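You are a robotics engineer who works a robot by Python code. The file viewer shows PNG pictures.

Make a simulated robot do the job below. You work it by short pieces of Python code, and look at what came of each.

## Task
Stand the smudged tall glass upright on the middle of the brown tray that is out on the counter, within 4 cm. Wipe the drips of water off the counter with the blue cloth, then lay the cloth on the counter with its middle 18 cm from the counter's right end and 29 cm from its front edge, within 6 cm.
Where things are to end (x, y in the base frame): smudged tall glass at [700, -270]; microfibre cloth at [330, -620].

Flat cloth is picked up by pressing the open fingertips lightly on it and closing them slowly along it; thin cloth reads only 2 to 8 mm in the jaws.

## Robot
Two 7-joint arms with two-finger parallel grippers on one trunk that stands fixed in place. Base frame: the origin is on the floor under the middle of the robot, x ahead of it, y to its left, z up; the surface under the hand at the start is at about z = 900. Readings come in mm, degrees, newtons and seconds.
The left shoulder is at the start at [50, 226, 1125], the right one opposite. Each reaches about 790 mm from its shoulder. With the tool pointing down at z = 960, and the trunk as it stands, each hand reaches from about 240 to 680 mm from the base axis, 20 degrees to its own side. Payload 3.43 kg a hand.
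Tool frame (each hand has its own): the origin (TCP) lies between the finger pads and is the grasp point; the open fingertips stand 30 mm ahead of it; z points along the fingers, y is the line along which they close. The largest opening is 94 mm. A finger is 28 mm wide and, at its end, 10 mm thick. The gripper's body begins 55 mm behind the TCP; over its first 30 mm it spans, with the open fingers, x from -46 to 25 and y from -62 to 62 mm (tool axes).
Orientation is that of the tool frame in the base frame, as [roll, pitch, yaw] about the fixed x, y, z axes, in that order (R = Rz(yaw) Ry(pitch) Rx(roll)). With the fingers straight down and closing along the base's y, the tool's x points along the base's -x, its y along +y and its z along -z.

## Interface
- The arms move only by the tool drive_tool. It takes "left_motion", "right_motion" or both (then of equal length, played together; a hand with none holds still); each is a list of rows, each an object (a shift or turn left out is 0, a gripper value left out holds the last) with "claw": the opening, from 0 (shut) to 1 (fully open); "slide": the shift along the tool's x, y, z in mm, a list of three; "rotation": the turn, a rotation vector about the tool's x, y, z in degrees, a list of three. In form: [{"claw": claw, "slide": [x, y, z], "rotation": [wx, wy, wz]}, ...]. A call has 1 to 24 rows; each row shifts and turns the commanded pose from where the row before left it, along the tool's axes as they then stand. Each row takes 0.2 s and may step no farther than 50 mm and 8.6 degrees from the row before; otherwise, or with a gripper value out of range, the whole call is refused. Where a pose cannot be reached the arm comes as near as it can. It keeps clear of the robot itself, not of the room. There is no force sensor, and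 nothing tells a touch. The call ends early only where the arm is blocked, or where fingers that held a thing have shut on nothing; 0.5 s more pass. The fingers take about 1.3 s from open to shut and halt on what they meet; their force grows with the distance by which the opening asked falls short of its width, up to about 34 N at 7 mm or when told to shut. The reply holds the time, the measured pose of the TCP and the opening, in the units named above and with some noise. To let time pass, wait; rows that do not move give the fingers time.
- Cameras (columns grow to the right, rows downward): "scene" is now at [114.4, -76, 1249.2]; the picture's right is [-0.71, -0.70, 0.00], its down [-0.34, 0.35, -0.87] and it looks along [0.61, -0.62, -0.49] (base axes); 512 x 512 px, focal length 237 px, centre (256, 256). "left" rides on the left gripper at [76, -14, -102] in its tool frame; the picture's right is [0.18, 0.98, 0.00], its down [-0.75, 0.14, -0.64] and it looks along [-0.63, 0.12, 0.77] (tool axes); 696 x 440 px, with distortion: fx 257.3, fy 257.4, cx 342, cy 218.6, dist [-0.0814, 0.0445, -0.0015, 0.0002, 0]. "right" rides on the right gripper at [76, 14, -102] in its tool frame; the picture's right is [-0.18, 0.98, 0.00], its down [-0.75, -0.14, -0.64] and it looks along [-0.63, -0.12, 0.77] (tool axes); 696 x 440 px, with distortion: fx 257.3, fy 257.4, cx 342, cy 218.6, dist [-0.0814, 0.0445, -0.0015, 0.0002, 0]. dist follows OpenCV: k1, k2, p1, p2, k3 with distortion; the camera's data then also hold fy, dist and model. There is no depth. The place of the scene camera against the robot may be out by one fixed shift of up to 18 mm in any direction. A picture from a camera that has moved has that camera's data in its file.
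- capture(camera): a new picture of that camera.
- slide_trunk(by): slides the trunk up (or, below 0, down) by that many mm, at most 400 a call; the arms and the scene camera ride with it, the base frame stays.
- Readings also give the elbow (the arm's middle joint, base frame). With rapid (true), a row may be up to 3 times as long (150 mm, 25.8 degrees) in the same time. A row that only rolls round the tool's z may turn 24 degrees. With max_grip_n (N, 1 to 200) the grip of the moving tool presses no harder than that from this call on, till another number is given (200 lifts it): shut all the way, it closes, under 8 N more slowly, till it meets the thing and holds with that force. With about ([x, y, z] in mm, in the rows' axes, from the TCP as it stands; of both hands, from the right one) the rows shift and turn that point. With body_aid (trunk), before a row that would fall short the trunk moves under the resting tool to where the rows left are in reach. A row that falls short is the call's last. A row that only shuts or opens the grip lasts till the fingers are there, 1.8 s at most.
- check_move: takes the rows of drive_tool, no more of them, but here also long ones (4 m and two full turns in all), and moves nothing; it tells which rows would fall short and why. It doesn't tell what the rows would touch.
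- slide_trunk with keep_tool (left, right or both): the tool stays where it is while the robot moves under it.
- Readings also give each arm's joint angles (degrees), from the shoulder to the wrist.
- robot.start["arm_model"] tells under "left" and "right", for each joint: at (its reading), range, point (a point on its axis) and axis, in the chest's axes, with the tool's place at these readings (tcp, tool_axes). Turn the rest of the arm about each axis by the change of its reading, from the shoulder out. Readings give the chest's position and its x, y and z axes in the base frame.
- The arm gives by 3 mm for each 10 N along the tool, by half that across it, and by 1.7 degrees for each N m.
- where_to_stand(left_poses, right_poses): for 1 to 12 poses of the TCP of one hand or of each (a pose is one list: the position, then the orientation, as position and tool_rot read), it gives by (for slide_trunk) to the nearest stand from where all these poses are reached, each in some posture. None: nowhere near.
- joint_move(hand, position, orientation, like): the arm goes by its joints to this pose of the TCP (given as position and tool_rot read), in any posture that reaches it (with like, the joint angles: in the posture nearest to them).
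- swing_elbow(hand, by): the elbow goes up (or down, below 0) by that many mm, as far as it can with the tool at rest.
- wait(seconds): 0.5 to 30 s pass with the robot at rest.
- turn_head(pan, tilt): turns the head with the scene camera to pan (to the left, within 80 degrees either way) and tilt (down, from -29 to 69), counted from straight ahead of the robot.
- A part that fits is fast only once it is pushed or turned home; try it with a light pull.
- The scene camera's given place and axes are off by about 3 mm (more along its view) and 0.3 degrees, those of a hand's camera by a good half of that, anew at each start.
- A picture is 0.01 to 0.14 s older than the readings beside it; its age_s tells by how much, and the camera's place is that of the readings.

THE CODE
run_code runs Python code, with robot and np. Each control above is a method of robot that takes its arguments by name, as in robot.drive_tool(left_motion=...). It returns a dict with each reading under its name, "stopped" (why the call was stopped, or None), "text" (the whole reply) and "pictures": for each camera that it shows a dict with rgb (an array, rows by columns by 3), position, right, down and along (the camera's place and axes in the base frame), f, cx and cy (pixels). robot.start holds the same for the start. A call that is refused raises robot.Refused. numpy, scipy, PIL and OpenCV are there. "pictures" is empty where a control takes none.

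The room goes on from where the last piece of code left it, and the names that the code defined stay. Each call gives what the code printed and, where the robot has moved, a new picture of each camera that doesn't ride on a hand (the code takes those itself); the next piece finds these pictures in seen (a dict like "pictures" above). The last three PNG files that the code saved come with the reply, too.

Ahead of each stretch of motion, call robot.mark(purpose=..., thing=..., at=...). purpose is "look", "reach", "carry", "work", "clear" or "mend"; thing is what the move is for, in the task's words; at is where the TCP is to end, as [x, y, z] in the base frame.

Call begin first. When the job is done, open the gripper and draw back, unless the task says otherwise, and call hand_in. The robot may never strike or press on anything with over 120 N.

Request:
begin()

```text
The code runs in /workdir/runs/start0.
t: 0.0
left_position: [454.1, -14.5, 1135.7]
left_tool_rot: [180.0, 0.0, -179.8]
left_grip_width: 93.9
left_joint angles: [108.3, 5.9, -77.5, 70.7, 103.2, -109.1, 69.1]
left_elbow: [338.6, 237.1, 1229.1]
right_position: [345.2, -432.2, 1134.6]
right_tool_rot: [179.9, 0.0, -179.9]
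right_grip_width: 94.2
right_joint angles: [5.3, 127.5, 1.6, 100.9, 128.1, -89.9, 9.5]
right_elbow: [51.7, -467.8, 1313.0]
trunk travel left (down, up): [-153.0, 114.0]
chest position: [0.4, -0.2, 1125.1]
chest axes: [[1.0, 0.0002, 0.0], [-0.0002, 1.0, 0.0], [0.0, 0.0, 1.0]]
head pan, tilt: [-45.7, 29.4]
at 0 s; pictures: scene
```

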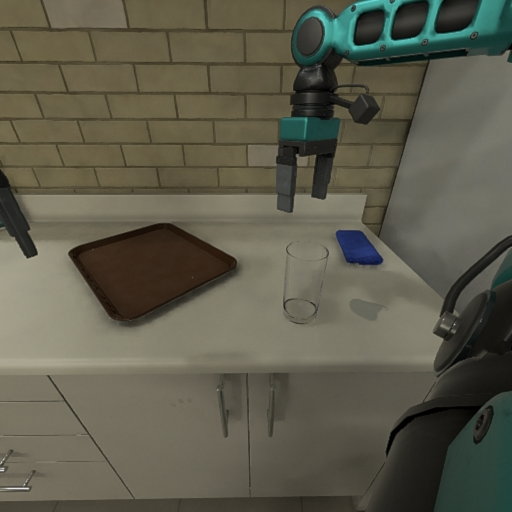

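```python
from PIL import Image
import cv2, json
print({k:v for k,v in robot.start.items() if k not in('pictures','text')})
def save(p,name,scale=1,crop=None):
    im=Image.fromarray(np.asarray(p['rgb']).astype(np.uint8))
    if crop: im=im.crop(crop)
    im=im.resize((int(im.width*scale),int(im.height*scale)),Image.LANCZOS); im.save(name)
P={}
for c in ['scene','left','right']:
    r=robot.capture(camera=c); P[c]=r['pictures'][c]
    print({k:v for k,v in P[c].items() if k!='rgb'})
    save(P[c],c+'.png',2)
```

```text
{'stopped': None, 't': 0.0, 'left_position': [454.1, -14.5, 1135.7], 'left_tool_rot': [180.0, 0.0, -179.8], 'left_grip_width': 93.9, 'left_joint angles': [108.3, 5.9, -77.5, 70.7, 103.2, -109.1, 69.1], 'left_elbow': [338.6, 237.1, 1229.1], 'right_position': [345.2, -432.2, 1134.6], 'right_tool_rot': [179.9, 0.0, -179.9], 'right_grip_width': 94.2, 'right_joint angles': [5.3, 127.5, 1.6, 100.9, 128.1, -89.9, 9.5], 'right_elbow': [51.7, -467.8, 1313.0], 'trunk travel left (down, up)': [-153.0, 114.0], 'chest position': [0.4, -0.2, 1125.1], 'chest axes': [[1.0, 0.0002, 0.0], [-0.0002, 1.0, 0.0], [0.0, 0.0, 1.0]], 'head pan, tilt': [-45.7, 29.4], 'arm_model': {'left': {'at': [108.29, 5.93, -77.45, 70.71, 103.23, -109.14, 69.1], 'range': [[-66.0, 170.0], [-23.0, 147.0], [-147.0, 147.0], [2.0, 144.0], [-164.0, 164.0], [-115.0, 115.0], [-172.0, 172.0]], 'point': [[50.0, 161.2, 0.0], [50.0, 225.6, 0.0], [136.1, 235.0, 28.4], [337.5, 237.6, 99.6], [386.9, 163.0, 134.7], [454.5, -13.4, 200.2], [454.5, -13.4, 145.2]], 'axis': [[0.0, -1.0, 0.0], [-0.3138, 0.0, 0.9495], [-0.9444, -0.1034, -0.3121], [0.3276, -0.216, -0.9198], [-0.3381, 0.8822, -0.3276], [-0.9338, -0.3578, 0.0003], [0.0004, -0.0002, 1.0]], 'slides': [False, False, False, False, False, False, False], 'tcp':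 [454.4, -13.4, 10.2], 'tool_axes': [[-1.0, -0.0011, 0.0004], [-0.0011, 1.0, 0.0002], [-0.0004, 0.0002, -1.0]]}, 'right': {'at': [5.33, 127.52, 1.55, 100.86, 128.11, -89.88, 9.51], 'range': [[-66.0, 170.0], [-23.0, 147.0], [-147.0, 147.0], [2.0, 144.0], [-164.0, 164.0], [-115.0, 115.0], [-172.0, 172.0]], 'point': [[50.0, -161.2, 0.0], [50.0, -225.6, 0.0], [44.8, -297.9, 55.3], [52.7, -466.2, 186.5], [148.1, -466.2, 198.7], [345.2, -433.1, 198.3], [345.2, -433.1, 143.3]], 'axis': [[0.0, -1.0, 0.0], [-0.9957, 0.0, -0.093], [-0.0566, -0.7931, 0.6064], [-0.1007, 0.6088, 0.7869], [0.9862, 0.1656, -0.002], [0.1656, -0.9862, -0.0002], [0.0001, 0.0002, -1.0]], 'slides': [False, False, False, False, False, False, False], 'tcp': [345.3, -433.0, 8.3], 'tool_axes': [[-1.0, -0.0005, -0.0001], [-0.0005, 1.0, 0.0002], [0.0001, 0.0002, -1.0]]}}}
{'position': array([ 114.4,  -76. , 1249.2]), 'right': array([-0.715 , -0.6992,  0.    ]), 'down': array([-0.3433,  0.3511, -0.8712]), 'along': array([ 0.6091, -0.6229, -0.491 ]), 'f': 237.4, 'cx': 256.0, 'cy': 256.0, 'age_s': 0.035}
{'position': array([ 380.5,  -27.2, 1239.2]), 'right': array([-1.848e-01,  9.828e-01, -4.000e-04]), 'down': array([0.7524, 0.1417, 0.6433]), 'along': array([ 0.6322,  0.1186, -0.7657]), 'f': 257.3, 'cx': 342.0, 'cy': 218.6, 'fy': 257.4, 'dist': array([-0.0814,  0.0445, -0.0015,  0.0002,  0.    ]), 'model': 'radial', 'age_s': 0.031}
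{'position': array([ 268.7, -419.5, 1235.9]), 'right': array([0.1839, 0.9829, 0.001 ]), 'down': array([ 0.7533, -0.1416,  0.6421]), 'along': array([ 0.6314, -0.1173, -0.7666]), 'f': 257.3, 'cx': 342.0, 'cy': 218.6, 'fy': 257.4, 'dist': array([-0.0814,  0.0445, -0.0015,  0.0002,  0.    ]), 'model': 'radial', 'age_s': 0.035}
at 0 s; pictures: scene.png, left.png, right.png
```

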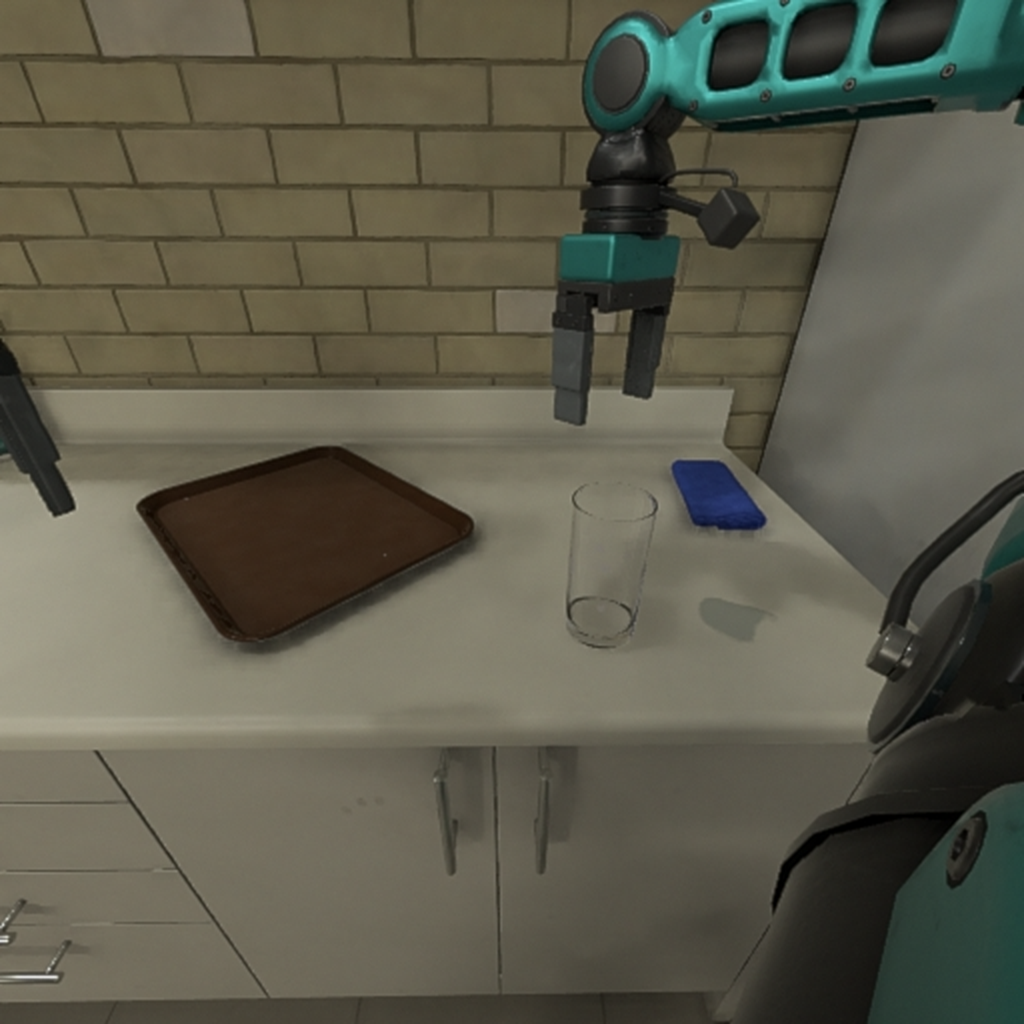

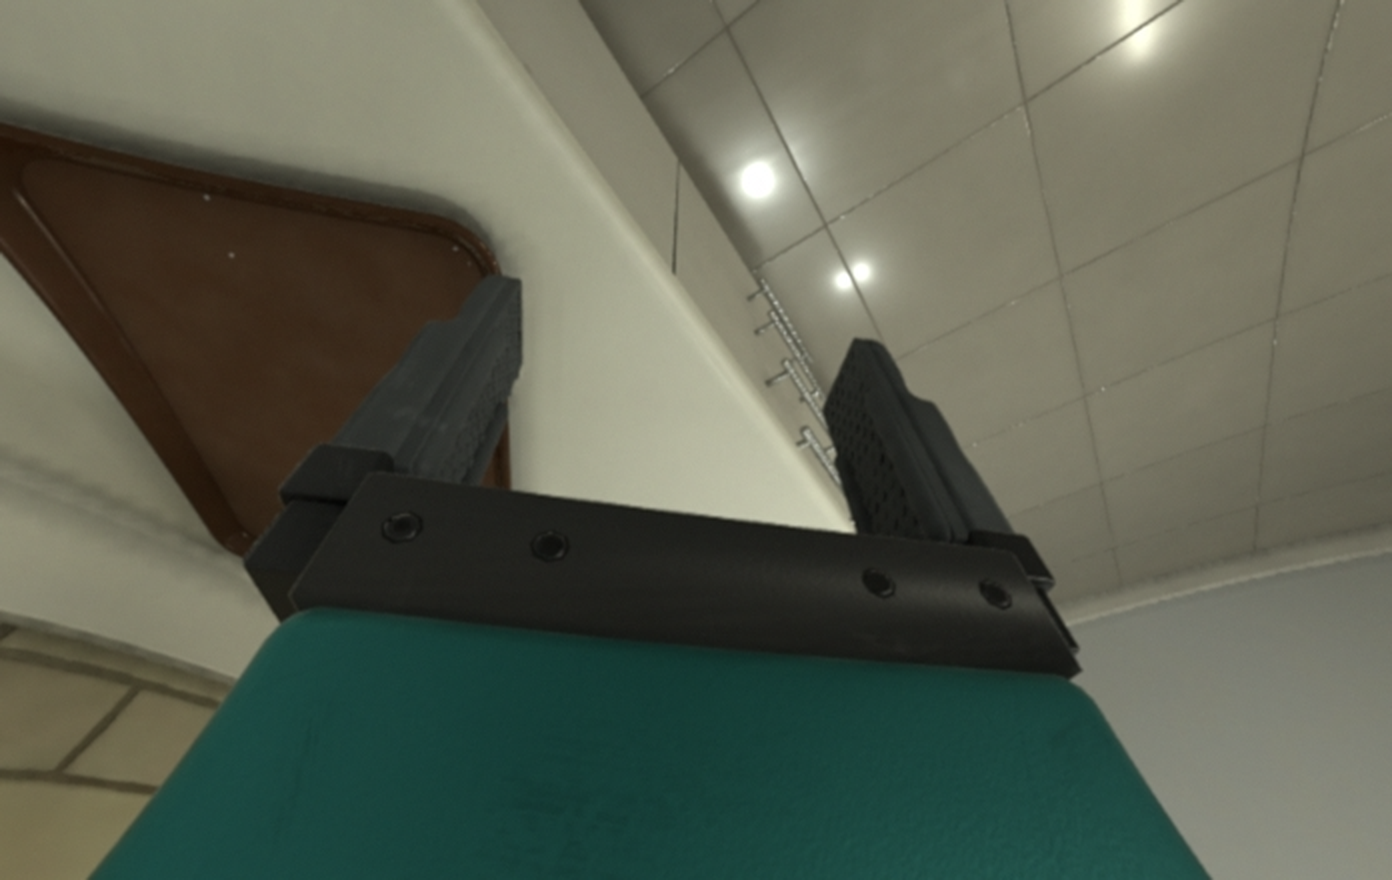

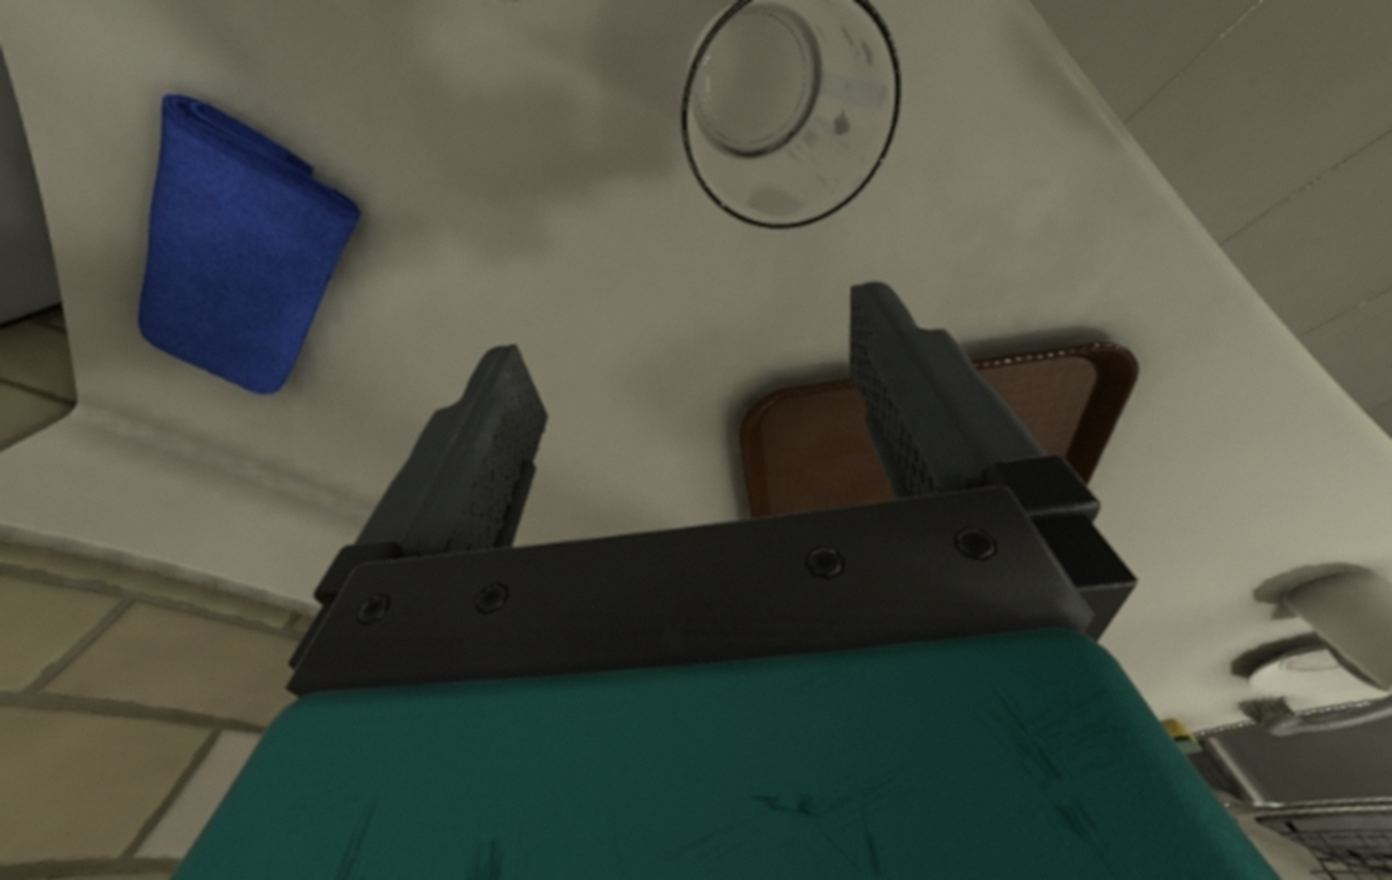

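```python
from scipy.spatial.transform import Rotation as Rot
def ray(p,u,v):
    if 'dist' in p:
        K=np.array([[p['f'],0,p['cx']],[0,p['fy'],p['cy']],[0,0,1]])
        x,y=cv2.undistortPoints(np.array([[[u,v]]],float),K,np.array(p['dist']),criteria=None) [0,0] if False else cv2.undistortPointsIter(np.array([[[u,v]]],float),K,np.array(p['dist']),None,None,(3,50,1e-9))[0,0]
    else: x,y=(u-p['cx'])/p['f'],(v-p['cy'])/p['f']
    d=np.array(p['along'])+x*np.array(p['right'])+y*np.array(p['down'])
    return np.array(p['position'],float),d/np.linalg.norm(d)
def onz(p,u,v,z=900):
    o,d=ray(p,u,v); return o+d*(z-o[2])/d[2]
def proj(p,X):
    X=np.atleast_2d(X)-p['position']
    c=np.stack([X@p['right'],X@p['down'],X@p['along']],1)
    x=c[:,0]/c[:,2];y=c[:,1]/c[:,2]
    if 'dist' in p:
        k1,k2,p1,p2,k3=p['dist'];r2=x*x+y*y;s=1+k1*r2+k2*r2**2+k3*r2**3
        x,y=x*s+2*p1*x*y+p2*(r2+2*x*x),y*s+p1*(r2+2*y*y)+2*p2*x*y
    return np.stack([p['cx']+p['f']*x,p['cy']+p.get('fy',p['f'])*y],1)
def tri(*a):
    A=np.zeros((3,3));b=np.zeros(3);R=[]
    for p,u,v in a:
        o,d=ray(p,u,v);M=np.eye(3)-np.outer(d,d);A+=M;b+=M@o;R.append((o,M))
    X=np.linalg.solve(A,b);return X,[round(float(np.linalg.norm(M@(X-o))),1) for o,M in R]
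np.set_printoptions(precision=1,suppress=True)
S=P['scene'];Rr=P['right'];L=P['left']
save(S,'a.png',8,(260,220,400,340))
save(S,'b.png',5,(50,200,260,350))
save(Rr,'c.png',3,(30,0,480,220))
```

```text
at 0 s; pictures: a.png, b.png, c.png
```

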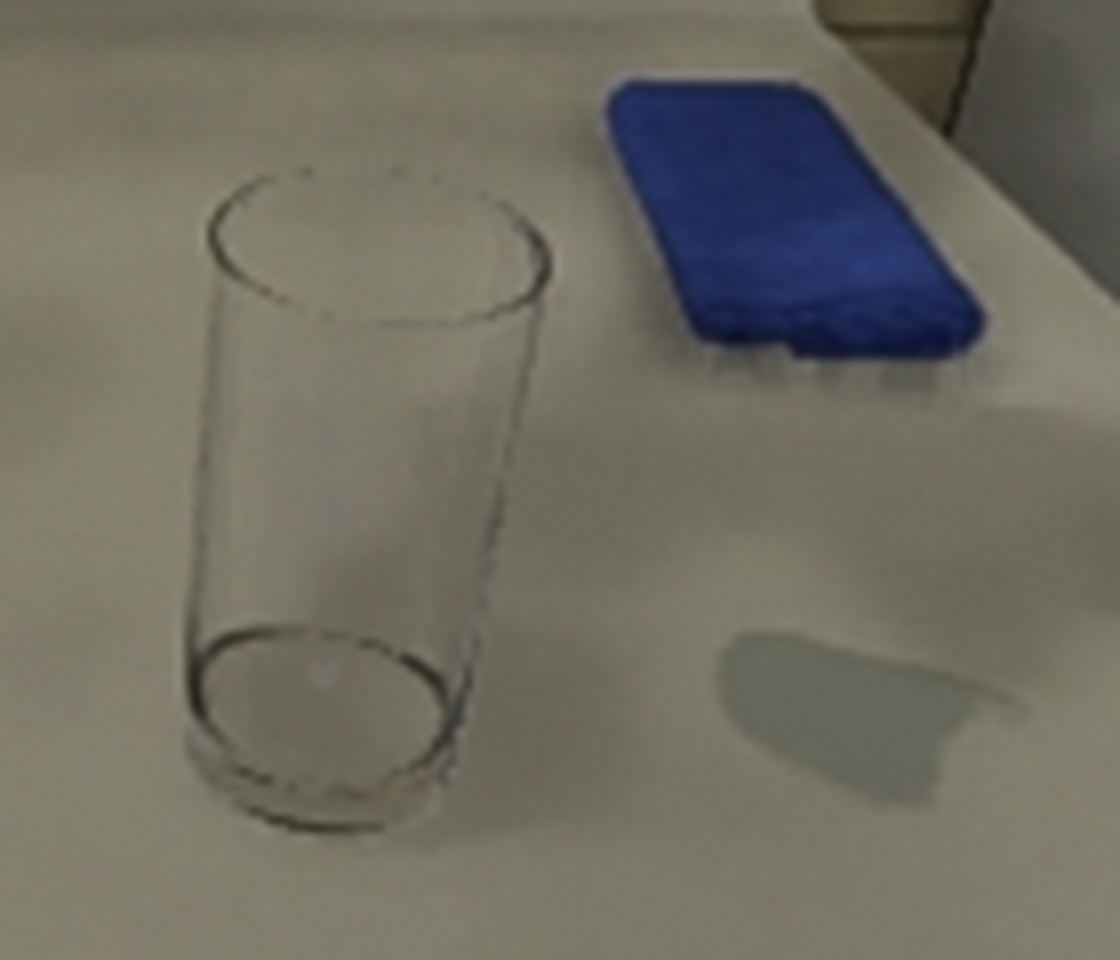

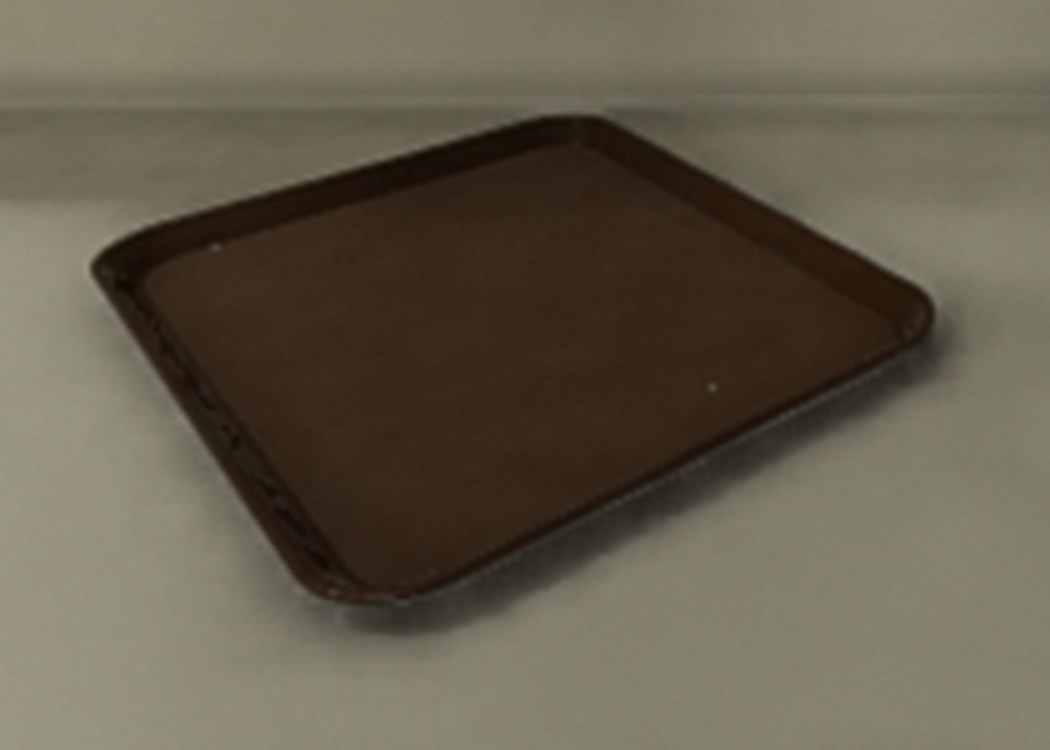

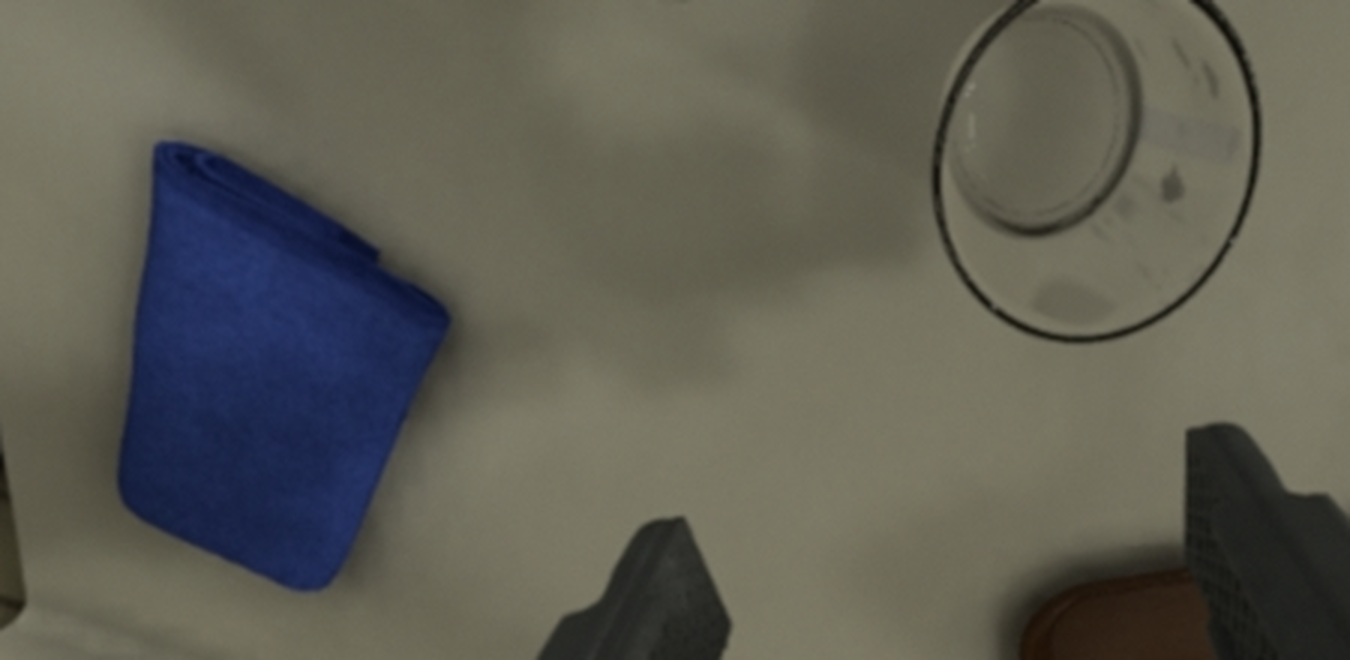

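```python
from scipy.optimize import least_squares
A=lambda x,y:(260+x/8,220+y/8)
B=lambda x,y:(50+x/5,200+y/5)
C=lambda x,y:(30+x/3,y/3)
rimR=[C(*q) for q in [(936,180),(955,90),(1000,27),(1030,2),(1200,2),(1240,55),(1258,130),(1235,237),(1180,305),(1080,341),(997,312),(950,250)]]
rimS=[A(*q) for q in [(211,238),(240,190),(310,172),(400,173),(500,208),(548,262),(520,303),(420,324),(300,307),(235,275)]]
for z in [1020,1030,1040,1050,1060]:
    for nm,p,pts in [('R',Rr,rimR),('S',S,rimS)]:
        X=np.array([onz(p,*q,z) for q in pts])[:,:2]
        f=least_squares(lambda a:np.linalg.norm(X-a[:2],axis=1)-a[2],[*X.mean(0),35])
        print(z,nm,f.x,np.abs(f.fun).max().round(1))
print('base front',onz(S,*A(335,830)),'left',onz(S,*A(188,745),903),'right',onz(S,*A(450,775),903))
inS=[A(*q) for q in [(196,690),(230,640),(300,631),(400,655),(450,715),(420,770),(330,793),(240,765)]]
inR=[C(*q) for q in [(1137,110),(1110,185),(1035,233),(980,208),(1100,25),(1050,7)]]
for z in [900,910,920]:
    for nm,p,pts in [('R',Rr,inR),('S',S,inS)]:
        X=np.array([onz(p,*q,z) for q in pts])[:,:2]
        f=least_squares(lambda a:np.linalg.norm(X-a[:2],axis=1)-a[2],[*X.mean(0),35])
        print('base',z,nm,f.x,np.abs(f.fun).max().round(1))
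print('cloth')
for s,r in [((985,305),(158,150)),((695,320),(450,320)),((612,85),(320,590)),((808,85),(120,500)),((795,356),(378,250))]:
    print(tri((S,*A(*s)),(Rr,*C(*r))),onz(S,*A(*s),912),onz(Rr,*C(*r),912))
print('puddle')
for s in [(718,680),(760,632),(850,650),(950,675),(1025,705),(950,740),(930,803),(870,800),(770,750)]: print(onz(S,*A(*s)))
print('tray')
for s in [(85,258),(580,105),(950,318),(335,630)]: print(onz(S,*B(*s),920))
print('corner',tri((S,724/2,443/2),(Rr,77/2,405/2)))
print('edge',[onz(S,u/2,v/2) for u,v in[(0,725),(400,722),(860,720),(760,478),(880,595)]])
print('edgeR',[onz(Rr,u/2,v/2,895) for u,v in[(1030,0),(1130,125),(1390,440),(0,50),(62,300)]])
print('tips',proj(S,[[345.2,-432.2+52,1104.6],[345.2,-432.2-52,1104.6],[454.1,-14.5-52,1105.7]])*2)
```

```text
1020 R [ 304.8 -386.2   38.9] 0.4
1020 S [ 340.9 -457.5   42.3] 1.1
1030 R [ 303.2 -387.8   37.1] 0.4
1030 S [ 331.  -440.8   40.4] 1.1
1040 R [ 301.5 -389.3   35.3] 0.3
1040 S [ 321.1 -424.2   38.6] 1.0
1050 R [ 299.8 -390.9   33.5] 0.3
1050 S [ 311.2 -407.6   36.7] 1.0
1060 R [ 298.1 -392.4   31.7] 0.3
1060 S [ 301.4 -390.9   34.9] 0.9
base front [ 290.5 -386.6  900. ] left [ 333.6 -382.1  903. ] right [ 279.  -420.2  903. ]
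base 900 R [ 303.9 -386.6   34.6] 1.0
base 900 S [ 319.5 -421.3   33.1] 1.9
base 910 R [ 302.8 -387.6   33.6] 1.0
base 910 S [ 313.6 -411.5   32.1] 1.8
base 920 R [ 301.8 -388.6   32.5] 0.9
base 920 S [ 307.7 -401.6   31.2] 1.8
cloth
(array([ 251.2, -670.3,  949. ]), [3.6, 3.6]) [ 265.3 -748.1  912. ] [ 252.5 -699.8  912. ]
(array([ 316.1, -613.7,  941.4]), [1.3, 1.3]) [ 334.2 -665.9  912. ] [ 322.1 -632.4  912. ]
(array([ 406.6, -726. ,  961. ]), [0.1, 0.1]) [ 456.2 -836.6  912. ] [ 431.4 -780.6  912. ]
(array([ 351.3, -771.4,  963.6]), [0.6, 0.6]) [ 393.7 -897.8  912. ] [ 367.6 -837.6  912. ]
(array([ 290.1, -633.2,  930.3]), [1.8, 1.8]) [ 298.7 -666.7  912. ] [ 293.1 -645.   912. ]
puddle
[ 247.6 -506.3  900. ]
[ 248.3 -534.   900. ]
[ 226.9 -544.1  900. ]
[ 202.9 -552.8  900. ]
[ 183.9 -554.5  900. ]
[ 193.3 -526.5  900. ]
[ 188.3 -499.4  900. ]
[ 199.5 -489.9  900. ]
[ 225.5 -489.7  900. ]
tray
[ 935.7 -126.4  920. ]
[ 959.5 -447.9  920. ]
[ 524.4 -434.2  920. ]
[ 522.2 -124.4  920. ]
corner (array([ 394. , -878.4,  951.6]), [3.0, 3.0])
edge [array([599.9,  38.3, 900. ]), array([ 363.8, -196.6,  900. ]), array([  88.3, -468.8,  900. ]), array([ 326.4, -901.5,  900. ]), array([ 111.6, -675. ,  900. ])]
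edgeR [array([ 294.6, -242.9,  895. ]), array([ 363.8, -171. ,  895. ]), array([667.4, 129.9, 895. ]), array([ 227.2, -772.9,  895. ]), array([ 342.2, -886.5,  895. ])]
tips [[568.4 440.9]
 [634.7 413.6]
 [ 75.5 532.5]]
at 0 s; pictures: none, as the robot has not moved
```

```python
save(S,'a.png',12,(265,150,345,220))
save(S,'b.png',12,(0,200,70,270))
save(L,'c.png',4,(0,40,300,300))
```

```text
at 0 s; pictures: a.png, b.png, c.png
```

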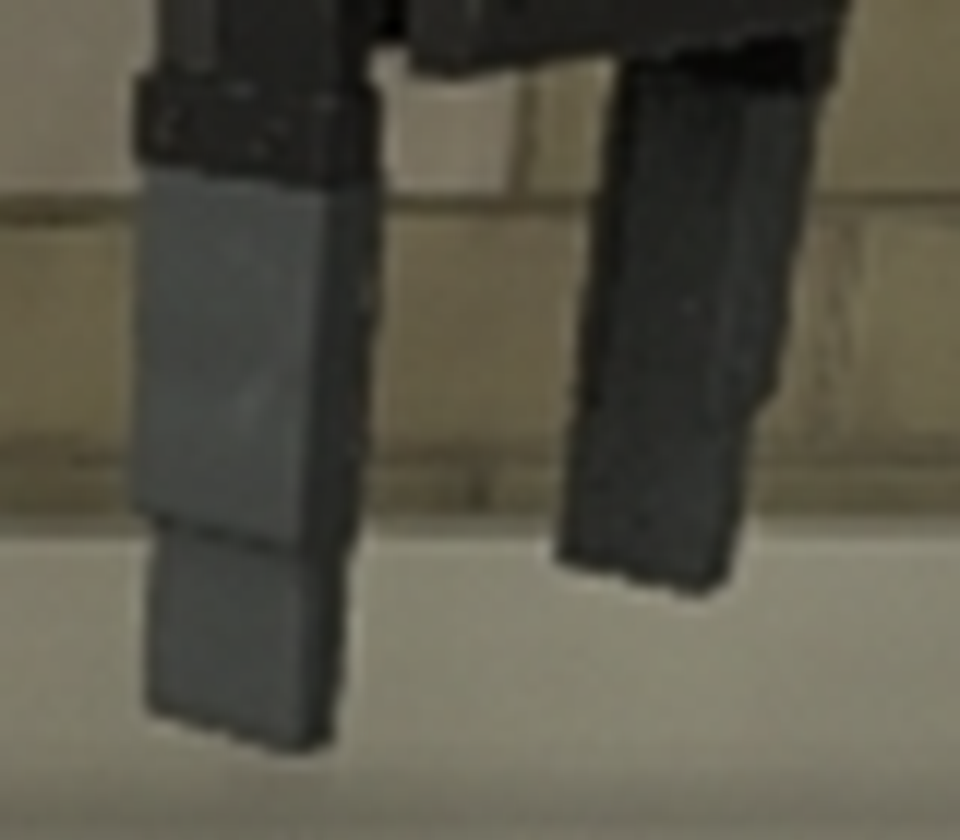

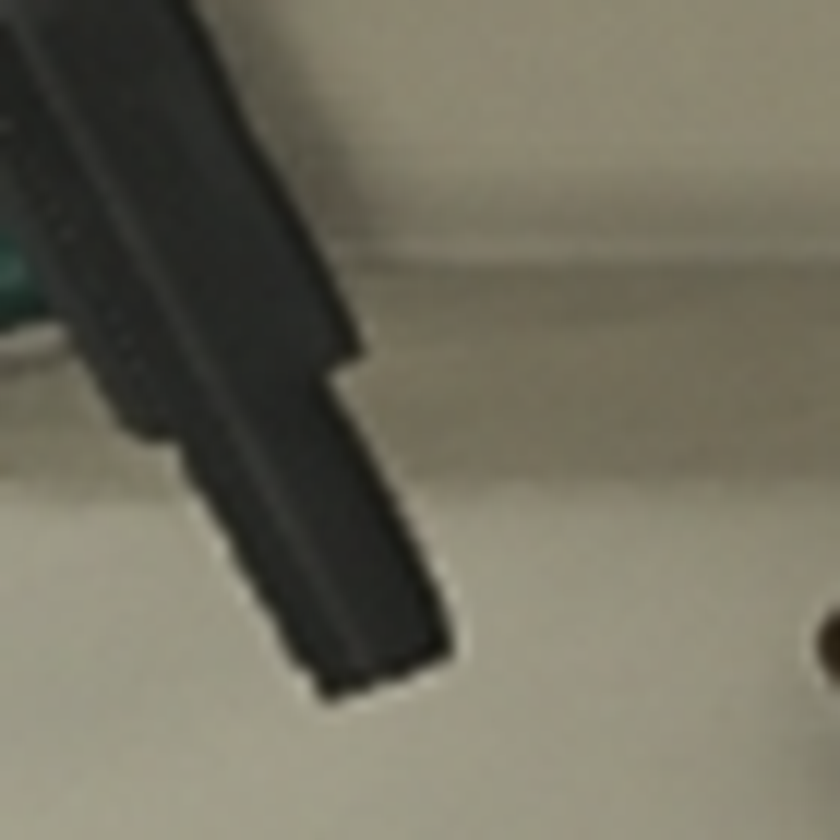

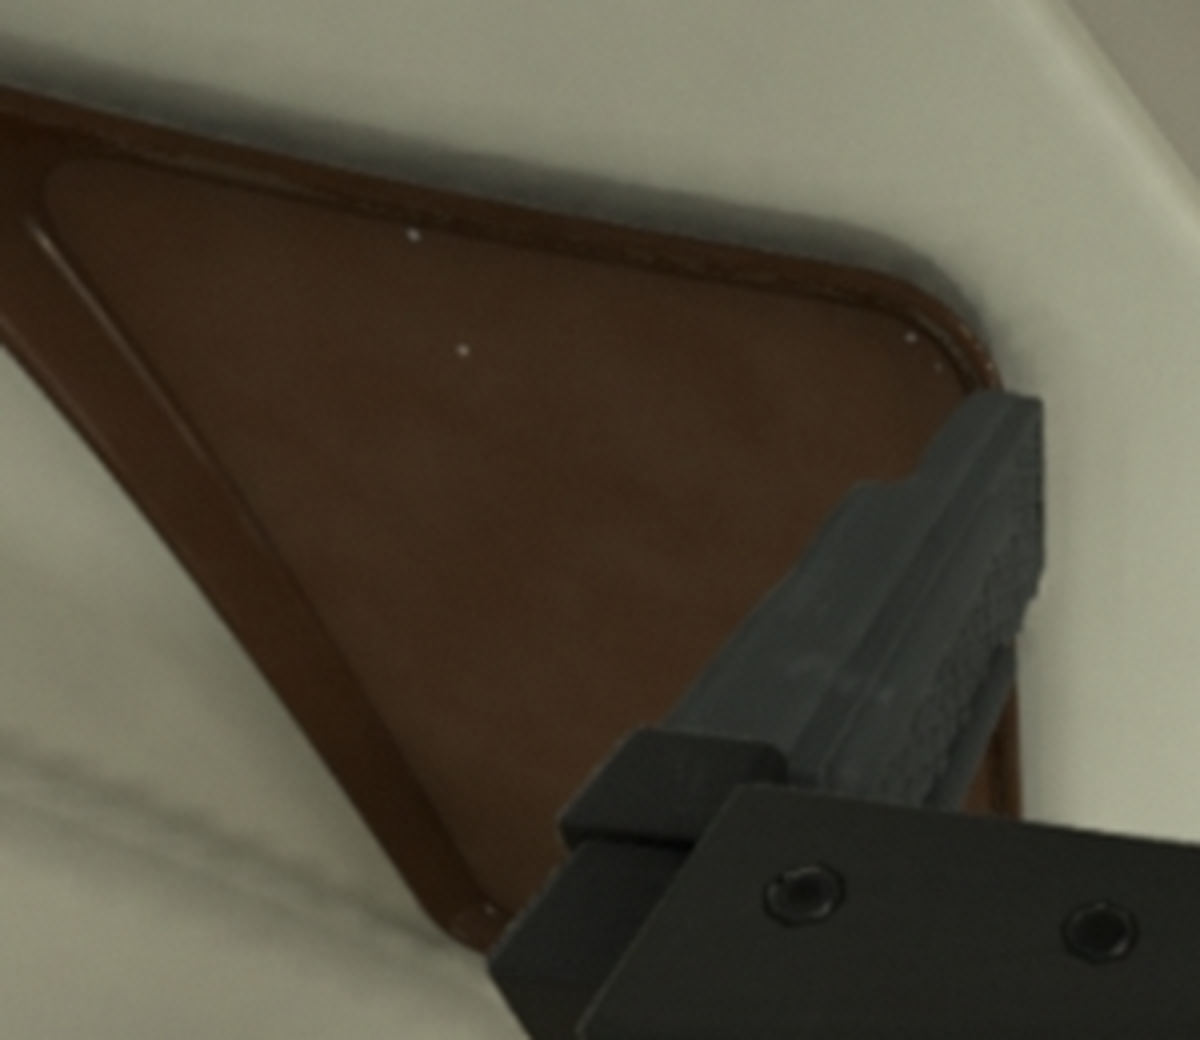

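```python
def adj(p,sh,rv):
    q=dict(p);R=Rot.from_rotvec(np.radians(rv)).as_matrix()
    q['position']=np.array(p['position'])+sh
    for k in('right','down','along'):q[k]=R@np.array(p[k])
    return q
A2=lambda x,y:(265+x/12,150+y/12);B2=lambda x,y:(x/12,200+y/12)
tr=np.array([345.3,-432.7,1104.2]);tl=np.array([454.3,-14,1105.5])
def res(a):
    s=adj(S,a[:3],a[3:6]);w=a[10]
    known=[(tr+[w,57,0],A2(145,712)),(tr+[-w,57,0],A2(300,757)),(tr+[-w,47,0],A2(332,742)),(tr+[w,-47,0],A2(555,562)),(tr+[-w,-47,0],A2(703,598)),(tr+[-w,-57,0],A2(728,585)),
      (tl+[-w,-47,0],B2(368,690)),(tl+[-w,-57,0],B2(455,655))]
    r=[]
    for X,uv in known: r+=list((proj(s,X)[0]-uv)/0.7)
    for p,pts in[(Rr,rimR),(s,rimS)]:
        X=np.array([onz(p,*q,a[8]) for q in pts])[:,:2]
        r+=list((np.linalg.norm(X-a[6:8],axis=1)-a[9])/1.0)
    r+=list(a[3:6]/0.3)
    r+=list((proj(s,a[11:14])[0]-B(712,387))/0.7)+list((proj(L,a[11:14])[0]-(115.5,127.5))/1)
    for p,pts in[(Rr,inR),(s,inS)]:
        X=np.array([onz(p,*q,a[14]) for q in pts])[:,:2]
        r+=list((np.linalg.norm(X-a[6:8],axis=1)-a[15])/2.0)
    return np.array(r)
f=least_squares(res,[0,0,-10,0,0,0,300,-390,1040,35,12,560,-330,903,910,32])
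print(f.x,f.x[3:6].round(2).tolist());print(f.fun)
SH,RV=f.x[:3],f.x[3:6];S2=adj(S,SH,RV)
print('base front',onz(S2,*A(335,830)))
print('cloth')
for s,r in [((985,305),(158,150)),((695,320),(450,320)),((612,85),(320,590)),((808,85),(120,500)),((795,356),(378,250))]:
    print(tri((S2,*A(*s)),(Rr,*C(*r))),onz(S2,*A(*s),912),onz(Rr,*C(*r),912))
print('puddle')
pud=np.array([onz(S2,*A(*s)) for s in [(718,680),(760,632),(850,650),(950,675),(1025,705),(950,740),(930,803),(870,800),(770,750)]]);print(pud)
print('tray')
for s in [(85,258),(580,105),(950,318),(335,630)]: print(onz(S2,*B(*s),920))
print('corner',tri((S2,724/2,443/2),(Rr,77/2,405/2)))
print('edge',[onz(S2,u/2,v/2) for u,v in[(0,725),(400,722),(860,720),(760,478),(880,595)]])
```

```text
[  -1.5    2.1  -17.6   -0.1   -0.     0.1  301.1 -389.6 1042.4   34.9
   13.   557.1 -306.3  903.6  913.2   31.8] [-0.06, -0.05, 0.06]
[ 0.4  0.  -0.5 -0.2  1.  -0.5  0.4  0.6 -0.4  0.1  0.5  0.2 -3.2  0.3
  3.4 -0.1  0.3  0.4 -0.1 -0.1 -0.3 -0.4 -0.2  0.1  0.  -0.2 -0.2  0.
 -0.3  0.5 -0.2  0.4 -0.7  0.7  0.9 -0.1 -0.4 -0.1 -0.2 -0.2  0.2 -0.1
  0.3 -0.2  0.1  1.8  1.3  1.7  0.4  0.8  0.1 -0.7 -0.3 -1.8 -0.8 -0.1
 -0.9 -0.9 -0.7]
base front [ 281.  -369.5  900. ]
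cloth
(array([ 252.7, -690.7,  922.8]), [0.5, 0.5]) [ 257.2 -712.8  912. ] [ 252.5 -699.8  912. ]
(array([ 321.6, -631.3,  913.8]), [0.2, 0.2]) [ 322.6 -634.6  912. ] [ 322.1 -632.4  912. ]
(array([ 424.1, -764.2,  926.6]), [0.1, 0.1]) [ 439.1 -797.4  912. ] [ 431.4 -780.6  912. ]
(array([ 363.4, -812.9,  930.2]), [1.7, 1.7]) [ 379.7 -855.6  912. ] [ 367.6 -837.6  912. ]
(array([ 293.8, -651.2,  903. ]), [0.1, 0.1]) [ 288.9 -635.4  912. ] [ 293.1 -645.   912. ]
puddle
[[ 240.3 -483.4  900. ]
 [ 241.  -509.8  900. ]
 [ 220.7 -519.5  900. ]
 [ 197.9 -527.8  900. ]
 [ 179.8 -529.4  900. ]
 [ 188.6 -502.7  900. ]
 [ 183.9 -477.   900. ]
 [ 194.6 -467.9  900. ]
 [ 219.3 -467.7  900. ]]
tray
[ 892.4 -121.2  920. ]
[ 916.3 -426.6  920. ]
[ 502.6 -413.6  920. ]
[ 499.7 -119.7  920. ]
corner (array([ 413. , -938.9,  912.9]), [0.9, 0.9])
edge [array([574.5,  34.9, 900. ]), array([ 350.4, -188.7,  900. ]), array([  88.7, -447.8,  900. ]), array([ 316. , -860.5,  900. ]), array([ 111.2, -644.2,  900. ])]
at 0 s; pictures: none, as the robot has not moved
```

```python
from scipy.spatial.transform import Slerp
R0=np.diag([-1.,1,-1])
def ori(head,tilt=0): # fingers lean toward heading by tilt
    return (Rot.from_euler('z',head,degrees=True)*Rot.from_euler('y',-tilt,degrees=True)).as_matrix()@R0
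def rpy(R): return Rot.from_matrix(R).as_euler('xyz',degrees=True)
def meas(r,h='right'): return np.array(r[h+'_position'],float),Rot.from_euler('xyz',r[h+'_tool_rot'],degrees=True).as_matrix()
def torows(cur,poses):
    p,R=cur;rows=[]
    for q in poses:
        row={'slide':(R.T@(np.array(q[0])-p)).round(3).tolist(),'rotation':np.degrees(Rot.from_matrix(R.T@q[1]).as_rotvec()).round(3).tolist()}
        if len(q)>2 and q[2] is not None: row['claw']=float(q[2])
        rows.append(row);p,R=np.array(q[0],float),q[1]
    return rows
from math import comb
def ease(s): return 0.5*s+0.5*(3*s*s-2*s**3)
def bez(cur,ctrl,R1,n,r0=0,r1=1):
    pts=[cur[0]]+[np.array(c,float) for c in ctrl];m=len(pts)-1
    sl=Slerp([0,1],Rot.from_matrix([cur[1],R1]));out=[]
    T=np.linspace(0,1,400);cv=sum(comb(m,k)*(T**k*(1-T)**(m-k))[:,None]*pts[k] for k in range(m+1))
    al=np.r_[0,np.cumsum(np.linalg.norm(np.diff(cv,axis=0),axis=1))]+T*1e-6;al/=al[-1]
    for i in range(1,n+1):
        s=ease(i/n)
        out.append((np.array([np.interp(s,al,cv[:,k]) for k in range(3)]),sl(np.clip((s-r0)/(r1-r0),0,1)).as_matrix()))
    return out
def lim(rows): return max(np.linalg.norm(r['slide']) for r in rows),max(np.linalg.norm(r['rotation']) for r in rows)
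CUR=(np.array([345.3,-432.7,1134.2]),ori(0))
def go(poses,**kw):
    global CUR,last
    last=robot.drive_tool(right_motion=torows(CUR,poses),**kw)
    CUR=(np.array(poses[-1][0],float),poses[-1][1])
    print(last['text']);print('cmd',CUR[0],rpy(CUR[1]),'stopped',last['stopped'])
    return last
G=np.array([301.1,-389.6,1015])
for hd,t,hd2 in[(25,35,10),(35,35,10),(15,35,5)]:
    Rg=ori(hd,t);pre=G+[-12*np.cos(np.radians(hd)),-12*np.sin(np.radians(hd)),78]
    poses=[(pre,Rg),(G,Rg),(G+[0,0,60],Rg),([700,-270,1075],ori(hd2,t)),([700,-270,1018],ori(hd2,t))]
    r=robot.check_move(right_motion=torows(CUR,poses));print(hd,t,r)
```

```text
25 35 {'stopped': None, 'text': 'every row is in reach', 'every row is in reach': '', 'pictures': {}}
35 35 {'stopped': None, 'text': 'every row is in reach', 'every row is in reach': '', 'pictures': {}}
15 35 {'stopped': None, 'text': 'every row is in reach', 'every row is in reach': '', 'pictures': {}}
at 0 s; pictures: scene
```

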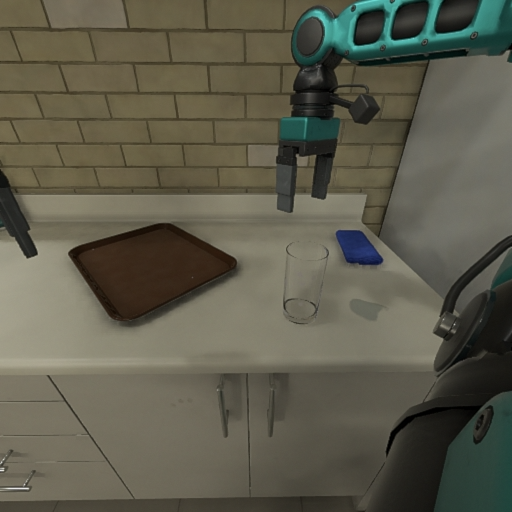

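```python
e=np.array([574.5-88.7,34.9+447.8,0]);e/=np.linalg.norm(e);nb=np.array([e[1],-e[0],0]);print(e.round(3).tolist(),nb.round(3).tolist())
print('front',np.dot([350.4,-188.7,0],nb),'end',np.dot([316,-860.5,0],e),np.dot([111,-644,0],e),'back',np.dot([413,-939,0],nb))
print('cloth target',np.dot([330,-620,0],e),np.dot([330,-620,0],nb))
def xy_int(a,b):
    (o1,d1),(o2,d2)=ray(*a),ray(*b);t=np.linalg.solve(np.c_[d1[:2],-d2[:2]],(o2-o1)[:2]);return o1+t[0]*d1
for uv in[(760,472),(858,122)]:
    o,d=ray(S2,uv[0]/2,uv[1]/2);X=o+d*(985-o@nb)/(d@nb);print(X,X@e)
for uv in[(715,1015),(850,800)]:
    X=onz(S2,uv[0]/2,uv[1]/2,0);print(X,X@e,X@nb)
print('elbow',np.dot([51.7,-467.8,0],e),'shoulder',np.dot([50,-226,0],e))
M=robot.start['arm_model']['right']
def fk(q,chest=np.array([0.4,-0.2,1125.1])):
    R=np.eye(3);t=np.zeros(3);pts=[]
    for i in range(7):
        p=np.array(M['point'][i]);a=np.array(M['axis'][i]);pts.append(R@p+t+chest)
        Ri=Rot.from_rotvec(a/np.linalg.norm(a)*np.radians(q[i]-M['at'][i])).as_matrix()
        t=R@(p-Ri@p)+t;R=R@Ri
    return R@np.array(M['tcp'])+t+chest,R@np.array(M['tool_axes']).T,pts
lo,hi=np.array(M['range']).T
def ik(p,R,q0):
    def r(q):
        a,b,_=fk(q);return np.r_[a-p,np.degrees(Rot.from_matrix(b.T@R).as_rotvec())*3,0.02*(q-q0)]
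    f=least_squares(r,np.clip(q0,lo+.1,hi-.1),bounds=(lo,hi));return f.x,np.abs(f.fun[:6]).max()
for hd in(0,15,25):
    q=np.array(M['at']);cur=CUR
    for tg in[(G+[-10,-5,78],ori(hd,35)),(G,ori(hd,35)),(np.array([700,-270,1018]),ori(10,35))]:
        for p,R in bez(cur,[tg[0]],tg[1],6): q,er=ik(p,R,q)
        cur=tg;el=fk(q)[2][3];print(hd,q,round(er,1),el,round(el@e))
```

```text
[0.709, 0.705, 0.0] [0.705, -0.709, 0.0]
front 380.8333350899646 end -382.3548809085835 -375.1771815115412 back 957.1939741754975
cloth target -202.90976761766112 672.40436212546
[  362.4 -1028.5   841.3] -467.870757570803
[  362.5 -1028.4  1383.9] -467.6740264284898
[  61.9 -554.5    0. ] -346.9348234915699 436.9746431769598
[  -15.7 -1173.      0. ] -837.8952160861486 821.0714532868661
elbow -293.04983272099565 shoulder -123.82548126029928
0 [ 55.1 134.1 -39.2 139.  112.6 -53.2  18.3] 0.0 [-106.7 -452.6 1253.7] -395
0 [ 48.1 130.1 -51.7 144.   91.2 -39.9  29.9] 0.6 [ -78.  -468.5 1256.7] -386
0 [ 78.9  29.1 -52.5  55.3  57.6 -74.8   8. ] 0.0 [ 320.9 -359.5 1084.3] -26
15 [ 60.  130.9 -44.4 134.3 121.1 -56.5  -4.1] 0.0 [-105.3 -464.7 1231.6] -402
15 [ 54.6 128.3 -57.6 139.4 106.1 -41.2   0.4] 0.0 [ -86.  -474.7 1235.2] -396
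15 [ 80.4  30.  -56.4  55.3  60.5 -73.4   8.9] 0.0 [ 319.8 -363.3 1090.7] -29
25 [ 61.8 128.3 -46.6 130.8 126.3 -60.  -17.5] 0.0 [ -99.2 -473.1 1220.8] -404
25 [ 57.9 126.2 -60.2 135.6 114.8 -45.1 -17. ] 0.0 [ -84.3 -481.2 1221.5] -399
25 [ 81.3  30.5 -58.8  55.3  62.2 -72.5   9.4] 0.0 [ 319.3 -365.3 1094.6] -31
at 0 s; pictures: none, as the robot has not moved
```

```python
X=xy_int((S2,760/2,472/2),(Rr,60/2,306/2));print(X,X@e,X@nb)
X=xy_int((S2,858/2,122/2),(Rr,2/2,326/2));print(X,X@e,X@nb)
for t in(24,28):
  for hd in(-90,-60,-30,0,20,45,70,90):
    q=np.array(M['at']);cur=CUR;s=''
    for tg in[(G+[0,0,78],ori(hd,t)),(G,ori(hd,t)),(np.array([700,-270,1060]),ori(np.clip(hd,-10,5),t))]:
        for p,R in bez(cur,[tg[0]],tg[1],6): q,er=ik(p,R,q)
        cur=tg;el=fk(q)[2][3];s+=f' | {q.round().astype(int)} {er:.0f} e={el@e:.0f} z={el[2]:.0f}'
    print(t,hd,s)
```

```text
[  377.6 -1086.8   817.4] -498.13699038198916 1037.0647336922752
[  376.2 -1080.6  1392.2] -494.7830110030214 1031.6520645880491
24 -90  | [  7 147  -3 127 119 -74 118] 0 e=-247 z=1380 | [ -4 145  -6 134 108 -62 130] 0 e=-220 z=1372 | [-66 147  62  61  99 -59  36] 26 e=-55 z=1224
24 -60  | [ 17 147  -9 134 115 -63  89] 0 e=-280 z=1373 | [  5 145 -14 140  99 -51 105] 0 e=-251 z=1372 | [-66 147  62  61  99 -59  36] 26 e=-55 z=1224
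24 -30  | [ 30 137 -17 136 112 -62  58] 0 e=-338 z=1324 | [ 22 133 -26 142  93 -51  71] 0 e=-326 z=1318 | [-66 147  62  61  99 -59  36] 26 e=-55 z=1224
24 0  | [ 43 128 -27 133 116 -65  21] 0 e=-374 z=1269 | [ 40 126 -40 139 101 -51  27] 0 e=-370 z=1265 | [-66 147  62  60 105 -58  24] 24 e=-55 z=1224
24 20  | [ 48 124 -32 128 122 -68  -3] 0 e=-382 z=1244 | [ 47 123 -46 135 111 -54  -2] 0 e=-381 z=1241 | [ 92  18 -55  33  58 -86   4] 0 e=28 z=1145
24 45  | [ 50 118 -33 122 128 -76 -31] 0 e=-380 z=1223 | [ 49 119 -49 128 121 -62 -34] 0 e=-381 z=1221 | [ 92  19 -57  33  60 -85   5] 0 e=27 z=1147
24 70  | [ 47 111 -29 115 131 -87 -55] 0 e=-368 z=1205 | [ 46 113 -45 120 126 -73 -61] 0 e=-371 z=1207 | [ 92  19 -58  33  60 -85   5] 0 e=27 z=1147
24 90  | [ 40 103 -21 110 130 -97 -70] 0 e=-352 z=1186 | [ 41 107 -38 115 127 -82 -78] 0 e=-358 z=1195 | [ 92  18 -56  33  58 -85   4] 0 e=28 z=1145
28 -90  | [  5 147   0 129 116 -76 122] 0 e=-242 z=1381 | [ -6 145  -3 135 104 -65 135] 0 e=-213 z=1371 | [-66 147  62  63  97 -57  39] 22 e=-55 z=1224
28 -60  | [ 17 147  -8 136 111 -63  94] 0 e=-280 z=1373 | [  5 144 -13 142  92 -53 112] 0 e=-251 z=1371 | [-66 147  62  63  97 -57  39] 22 e=-55 z=1224
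28 -30  | [ 32 138 -18 138 108 -59  61] 0 e=-342 z=1322 | [ 24 133 -27 144  88 -51  75] 2 e=-331 z=1315 | [-66 147  62  63  97 -57  39] 22 e=-55 z=1224
28 0  | [ 47 130 -30 135 115 -60  21] 0 e=-380 z=1265 | [ 43 128 -44 141  98 -47  28] 0 e=-376 z=1264 | [-66 147  61  61 103 -55  25] 19 e=-56 z=1224
28 20  | [ 52 125 -36 130 122 -64  -5] 0 e=-389 z=1239 | [ 50 125 -51 136 111 -50  -5] 0 e=-387 z=1238 | [ 89  23 -55  42  58 -83   8] 0 e=9 z=1130
28 45  | [ 54 119 -38 122 130 -73 -34] 0 e=-386 z=1219 | [ 53 120 -53 128 123 -59 -38] 0 e=-387 z=1217 | [ 90  23 -58  42  61 -83   9] 0 e=7 z=1134
28 70  | [ 50 112 -34 114 134 -85 -57] 0 e=-372 z=1203 | [ 49 113 -49 119 129 -71 -64] 0 e=-375 z=1205 | [ 90  23 -59  42  61 -83   9] 0 e=7 z=1134
28 90  | [ 43 104 -25 109 133 -96 -72] 0 e=-354 z=1185 | [ 42 107 -41 114 130 -82 -81] 0 e=-360 z=1193 | [ 89  23 -56  42  59 -83   8] 0 e=8 z=1131
at 0 s; pictures: none, as the robot has not moved
```

```python
Rg=ori(45,28);G=np.array([301.1,-389.6,1017]);pre=G+[-10,-10,76]
poses=bez(CUR,[pre+[8,-12,25],pre],Rg,9)
print(lim(torows(CUR,poses)))
ck=robot.check_move(right_motion=torows(CUR,poses+[(G,Rg),(G+[0,0,60],Rg),([700,-270,1075],ori(5,28)),([700,-270,1020],ori(5,28))]));print(ck['text'])
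if ck['text'].startswith('every row'):
    robot.mark(purpose='reach',thing='smudged tall glass',at=G.tolist())
    go(poses)
    R1=robot.capture(camera='right')['pictures']['right'];save(R1,'r.png',2)
```

```text
(np.float64(10.775615527662445), np.float64(7.288892508467936))
every row is in reach
t: 2.2
left_position: [454.0, -14.5, 1135.8]
left_tool_rot: [180.0, 0.0, -179.8]
left_grip_width: 93.9
left_joint angles: [108.3, 6.0, -77.4, 70.7, 103.2, -109.1, 69.1]
left_elbow: [338.6, 237.1, 1229.1]
right_position: [292.2, -400.3, 1092.8]
right_tool_rot: [-179.9, 28.1, -134.8]
right_grip_width: 94.2
right_joint angles: [61.0, 118.4, -43.3, 121.7, 128.4, -76.6, -35.0]
right_elbow: [-57.6, -497.9, 1201.8]
right joints allow a turn about the tool's z of: [240.0, -140.0]
trunk travel left (down, up): [-153.0, 114.0]
chest position: [0.4, -0.2, 1125.1]
chest axes: [[1.0, 0.0, 0.0], [0.0, 1.0, 0.0], [0.0, 0.0, 1.0]]
head pan, tilt: [-45.7, 29.4]
cmd [ 291.1 -399.6 1093. ] [-180.   28. -135.] stopped None
at 2 s; pictures: scene, r.png
```

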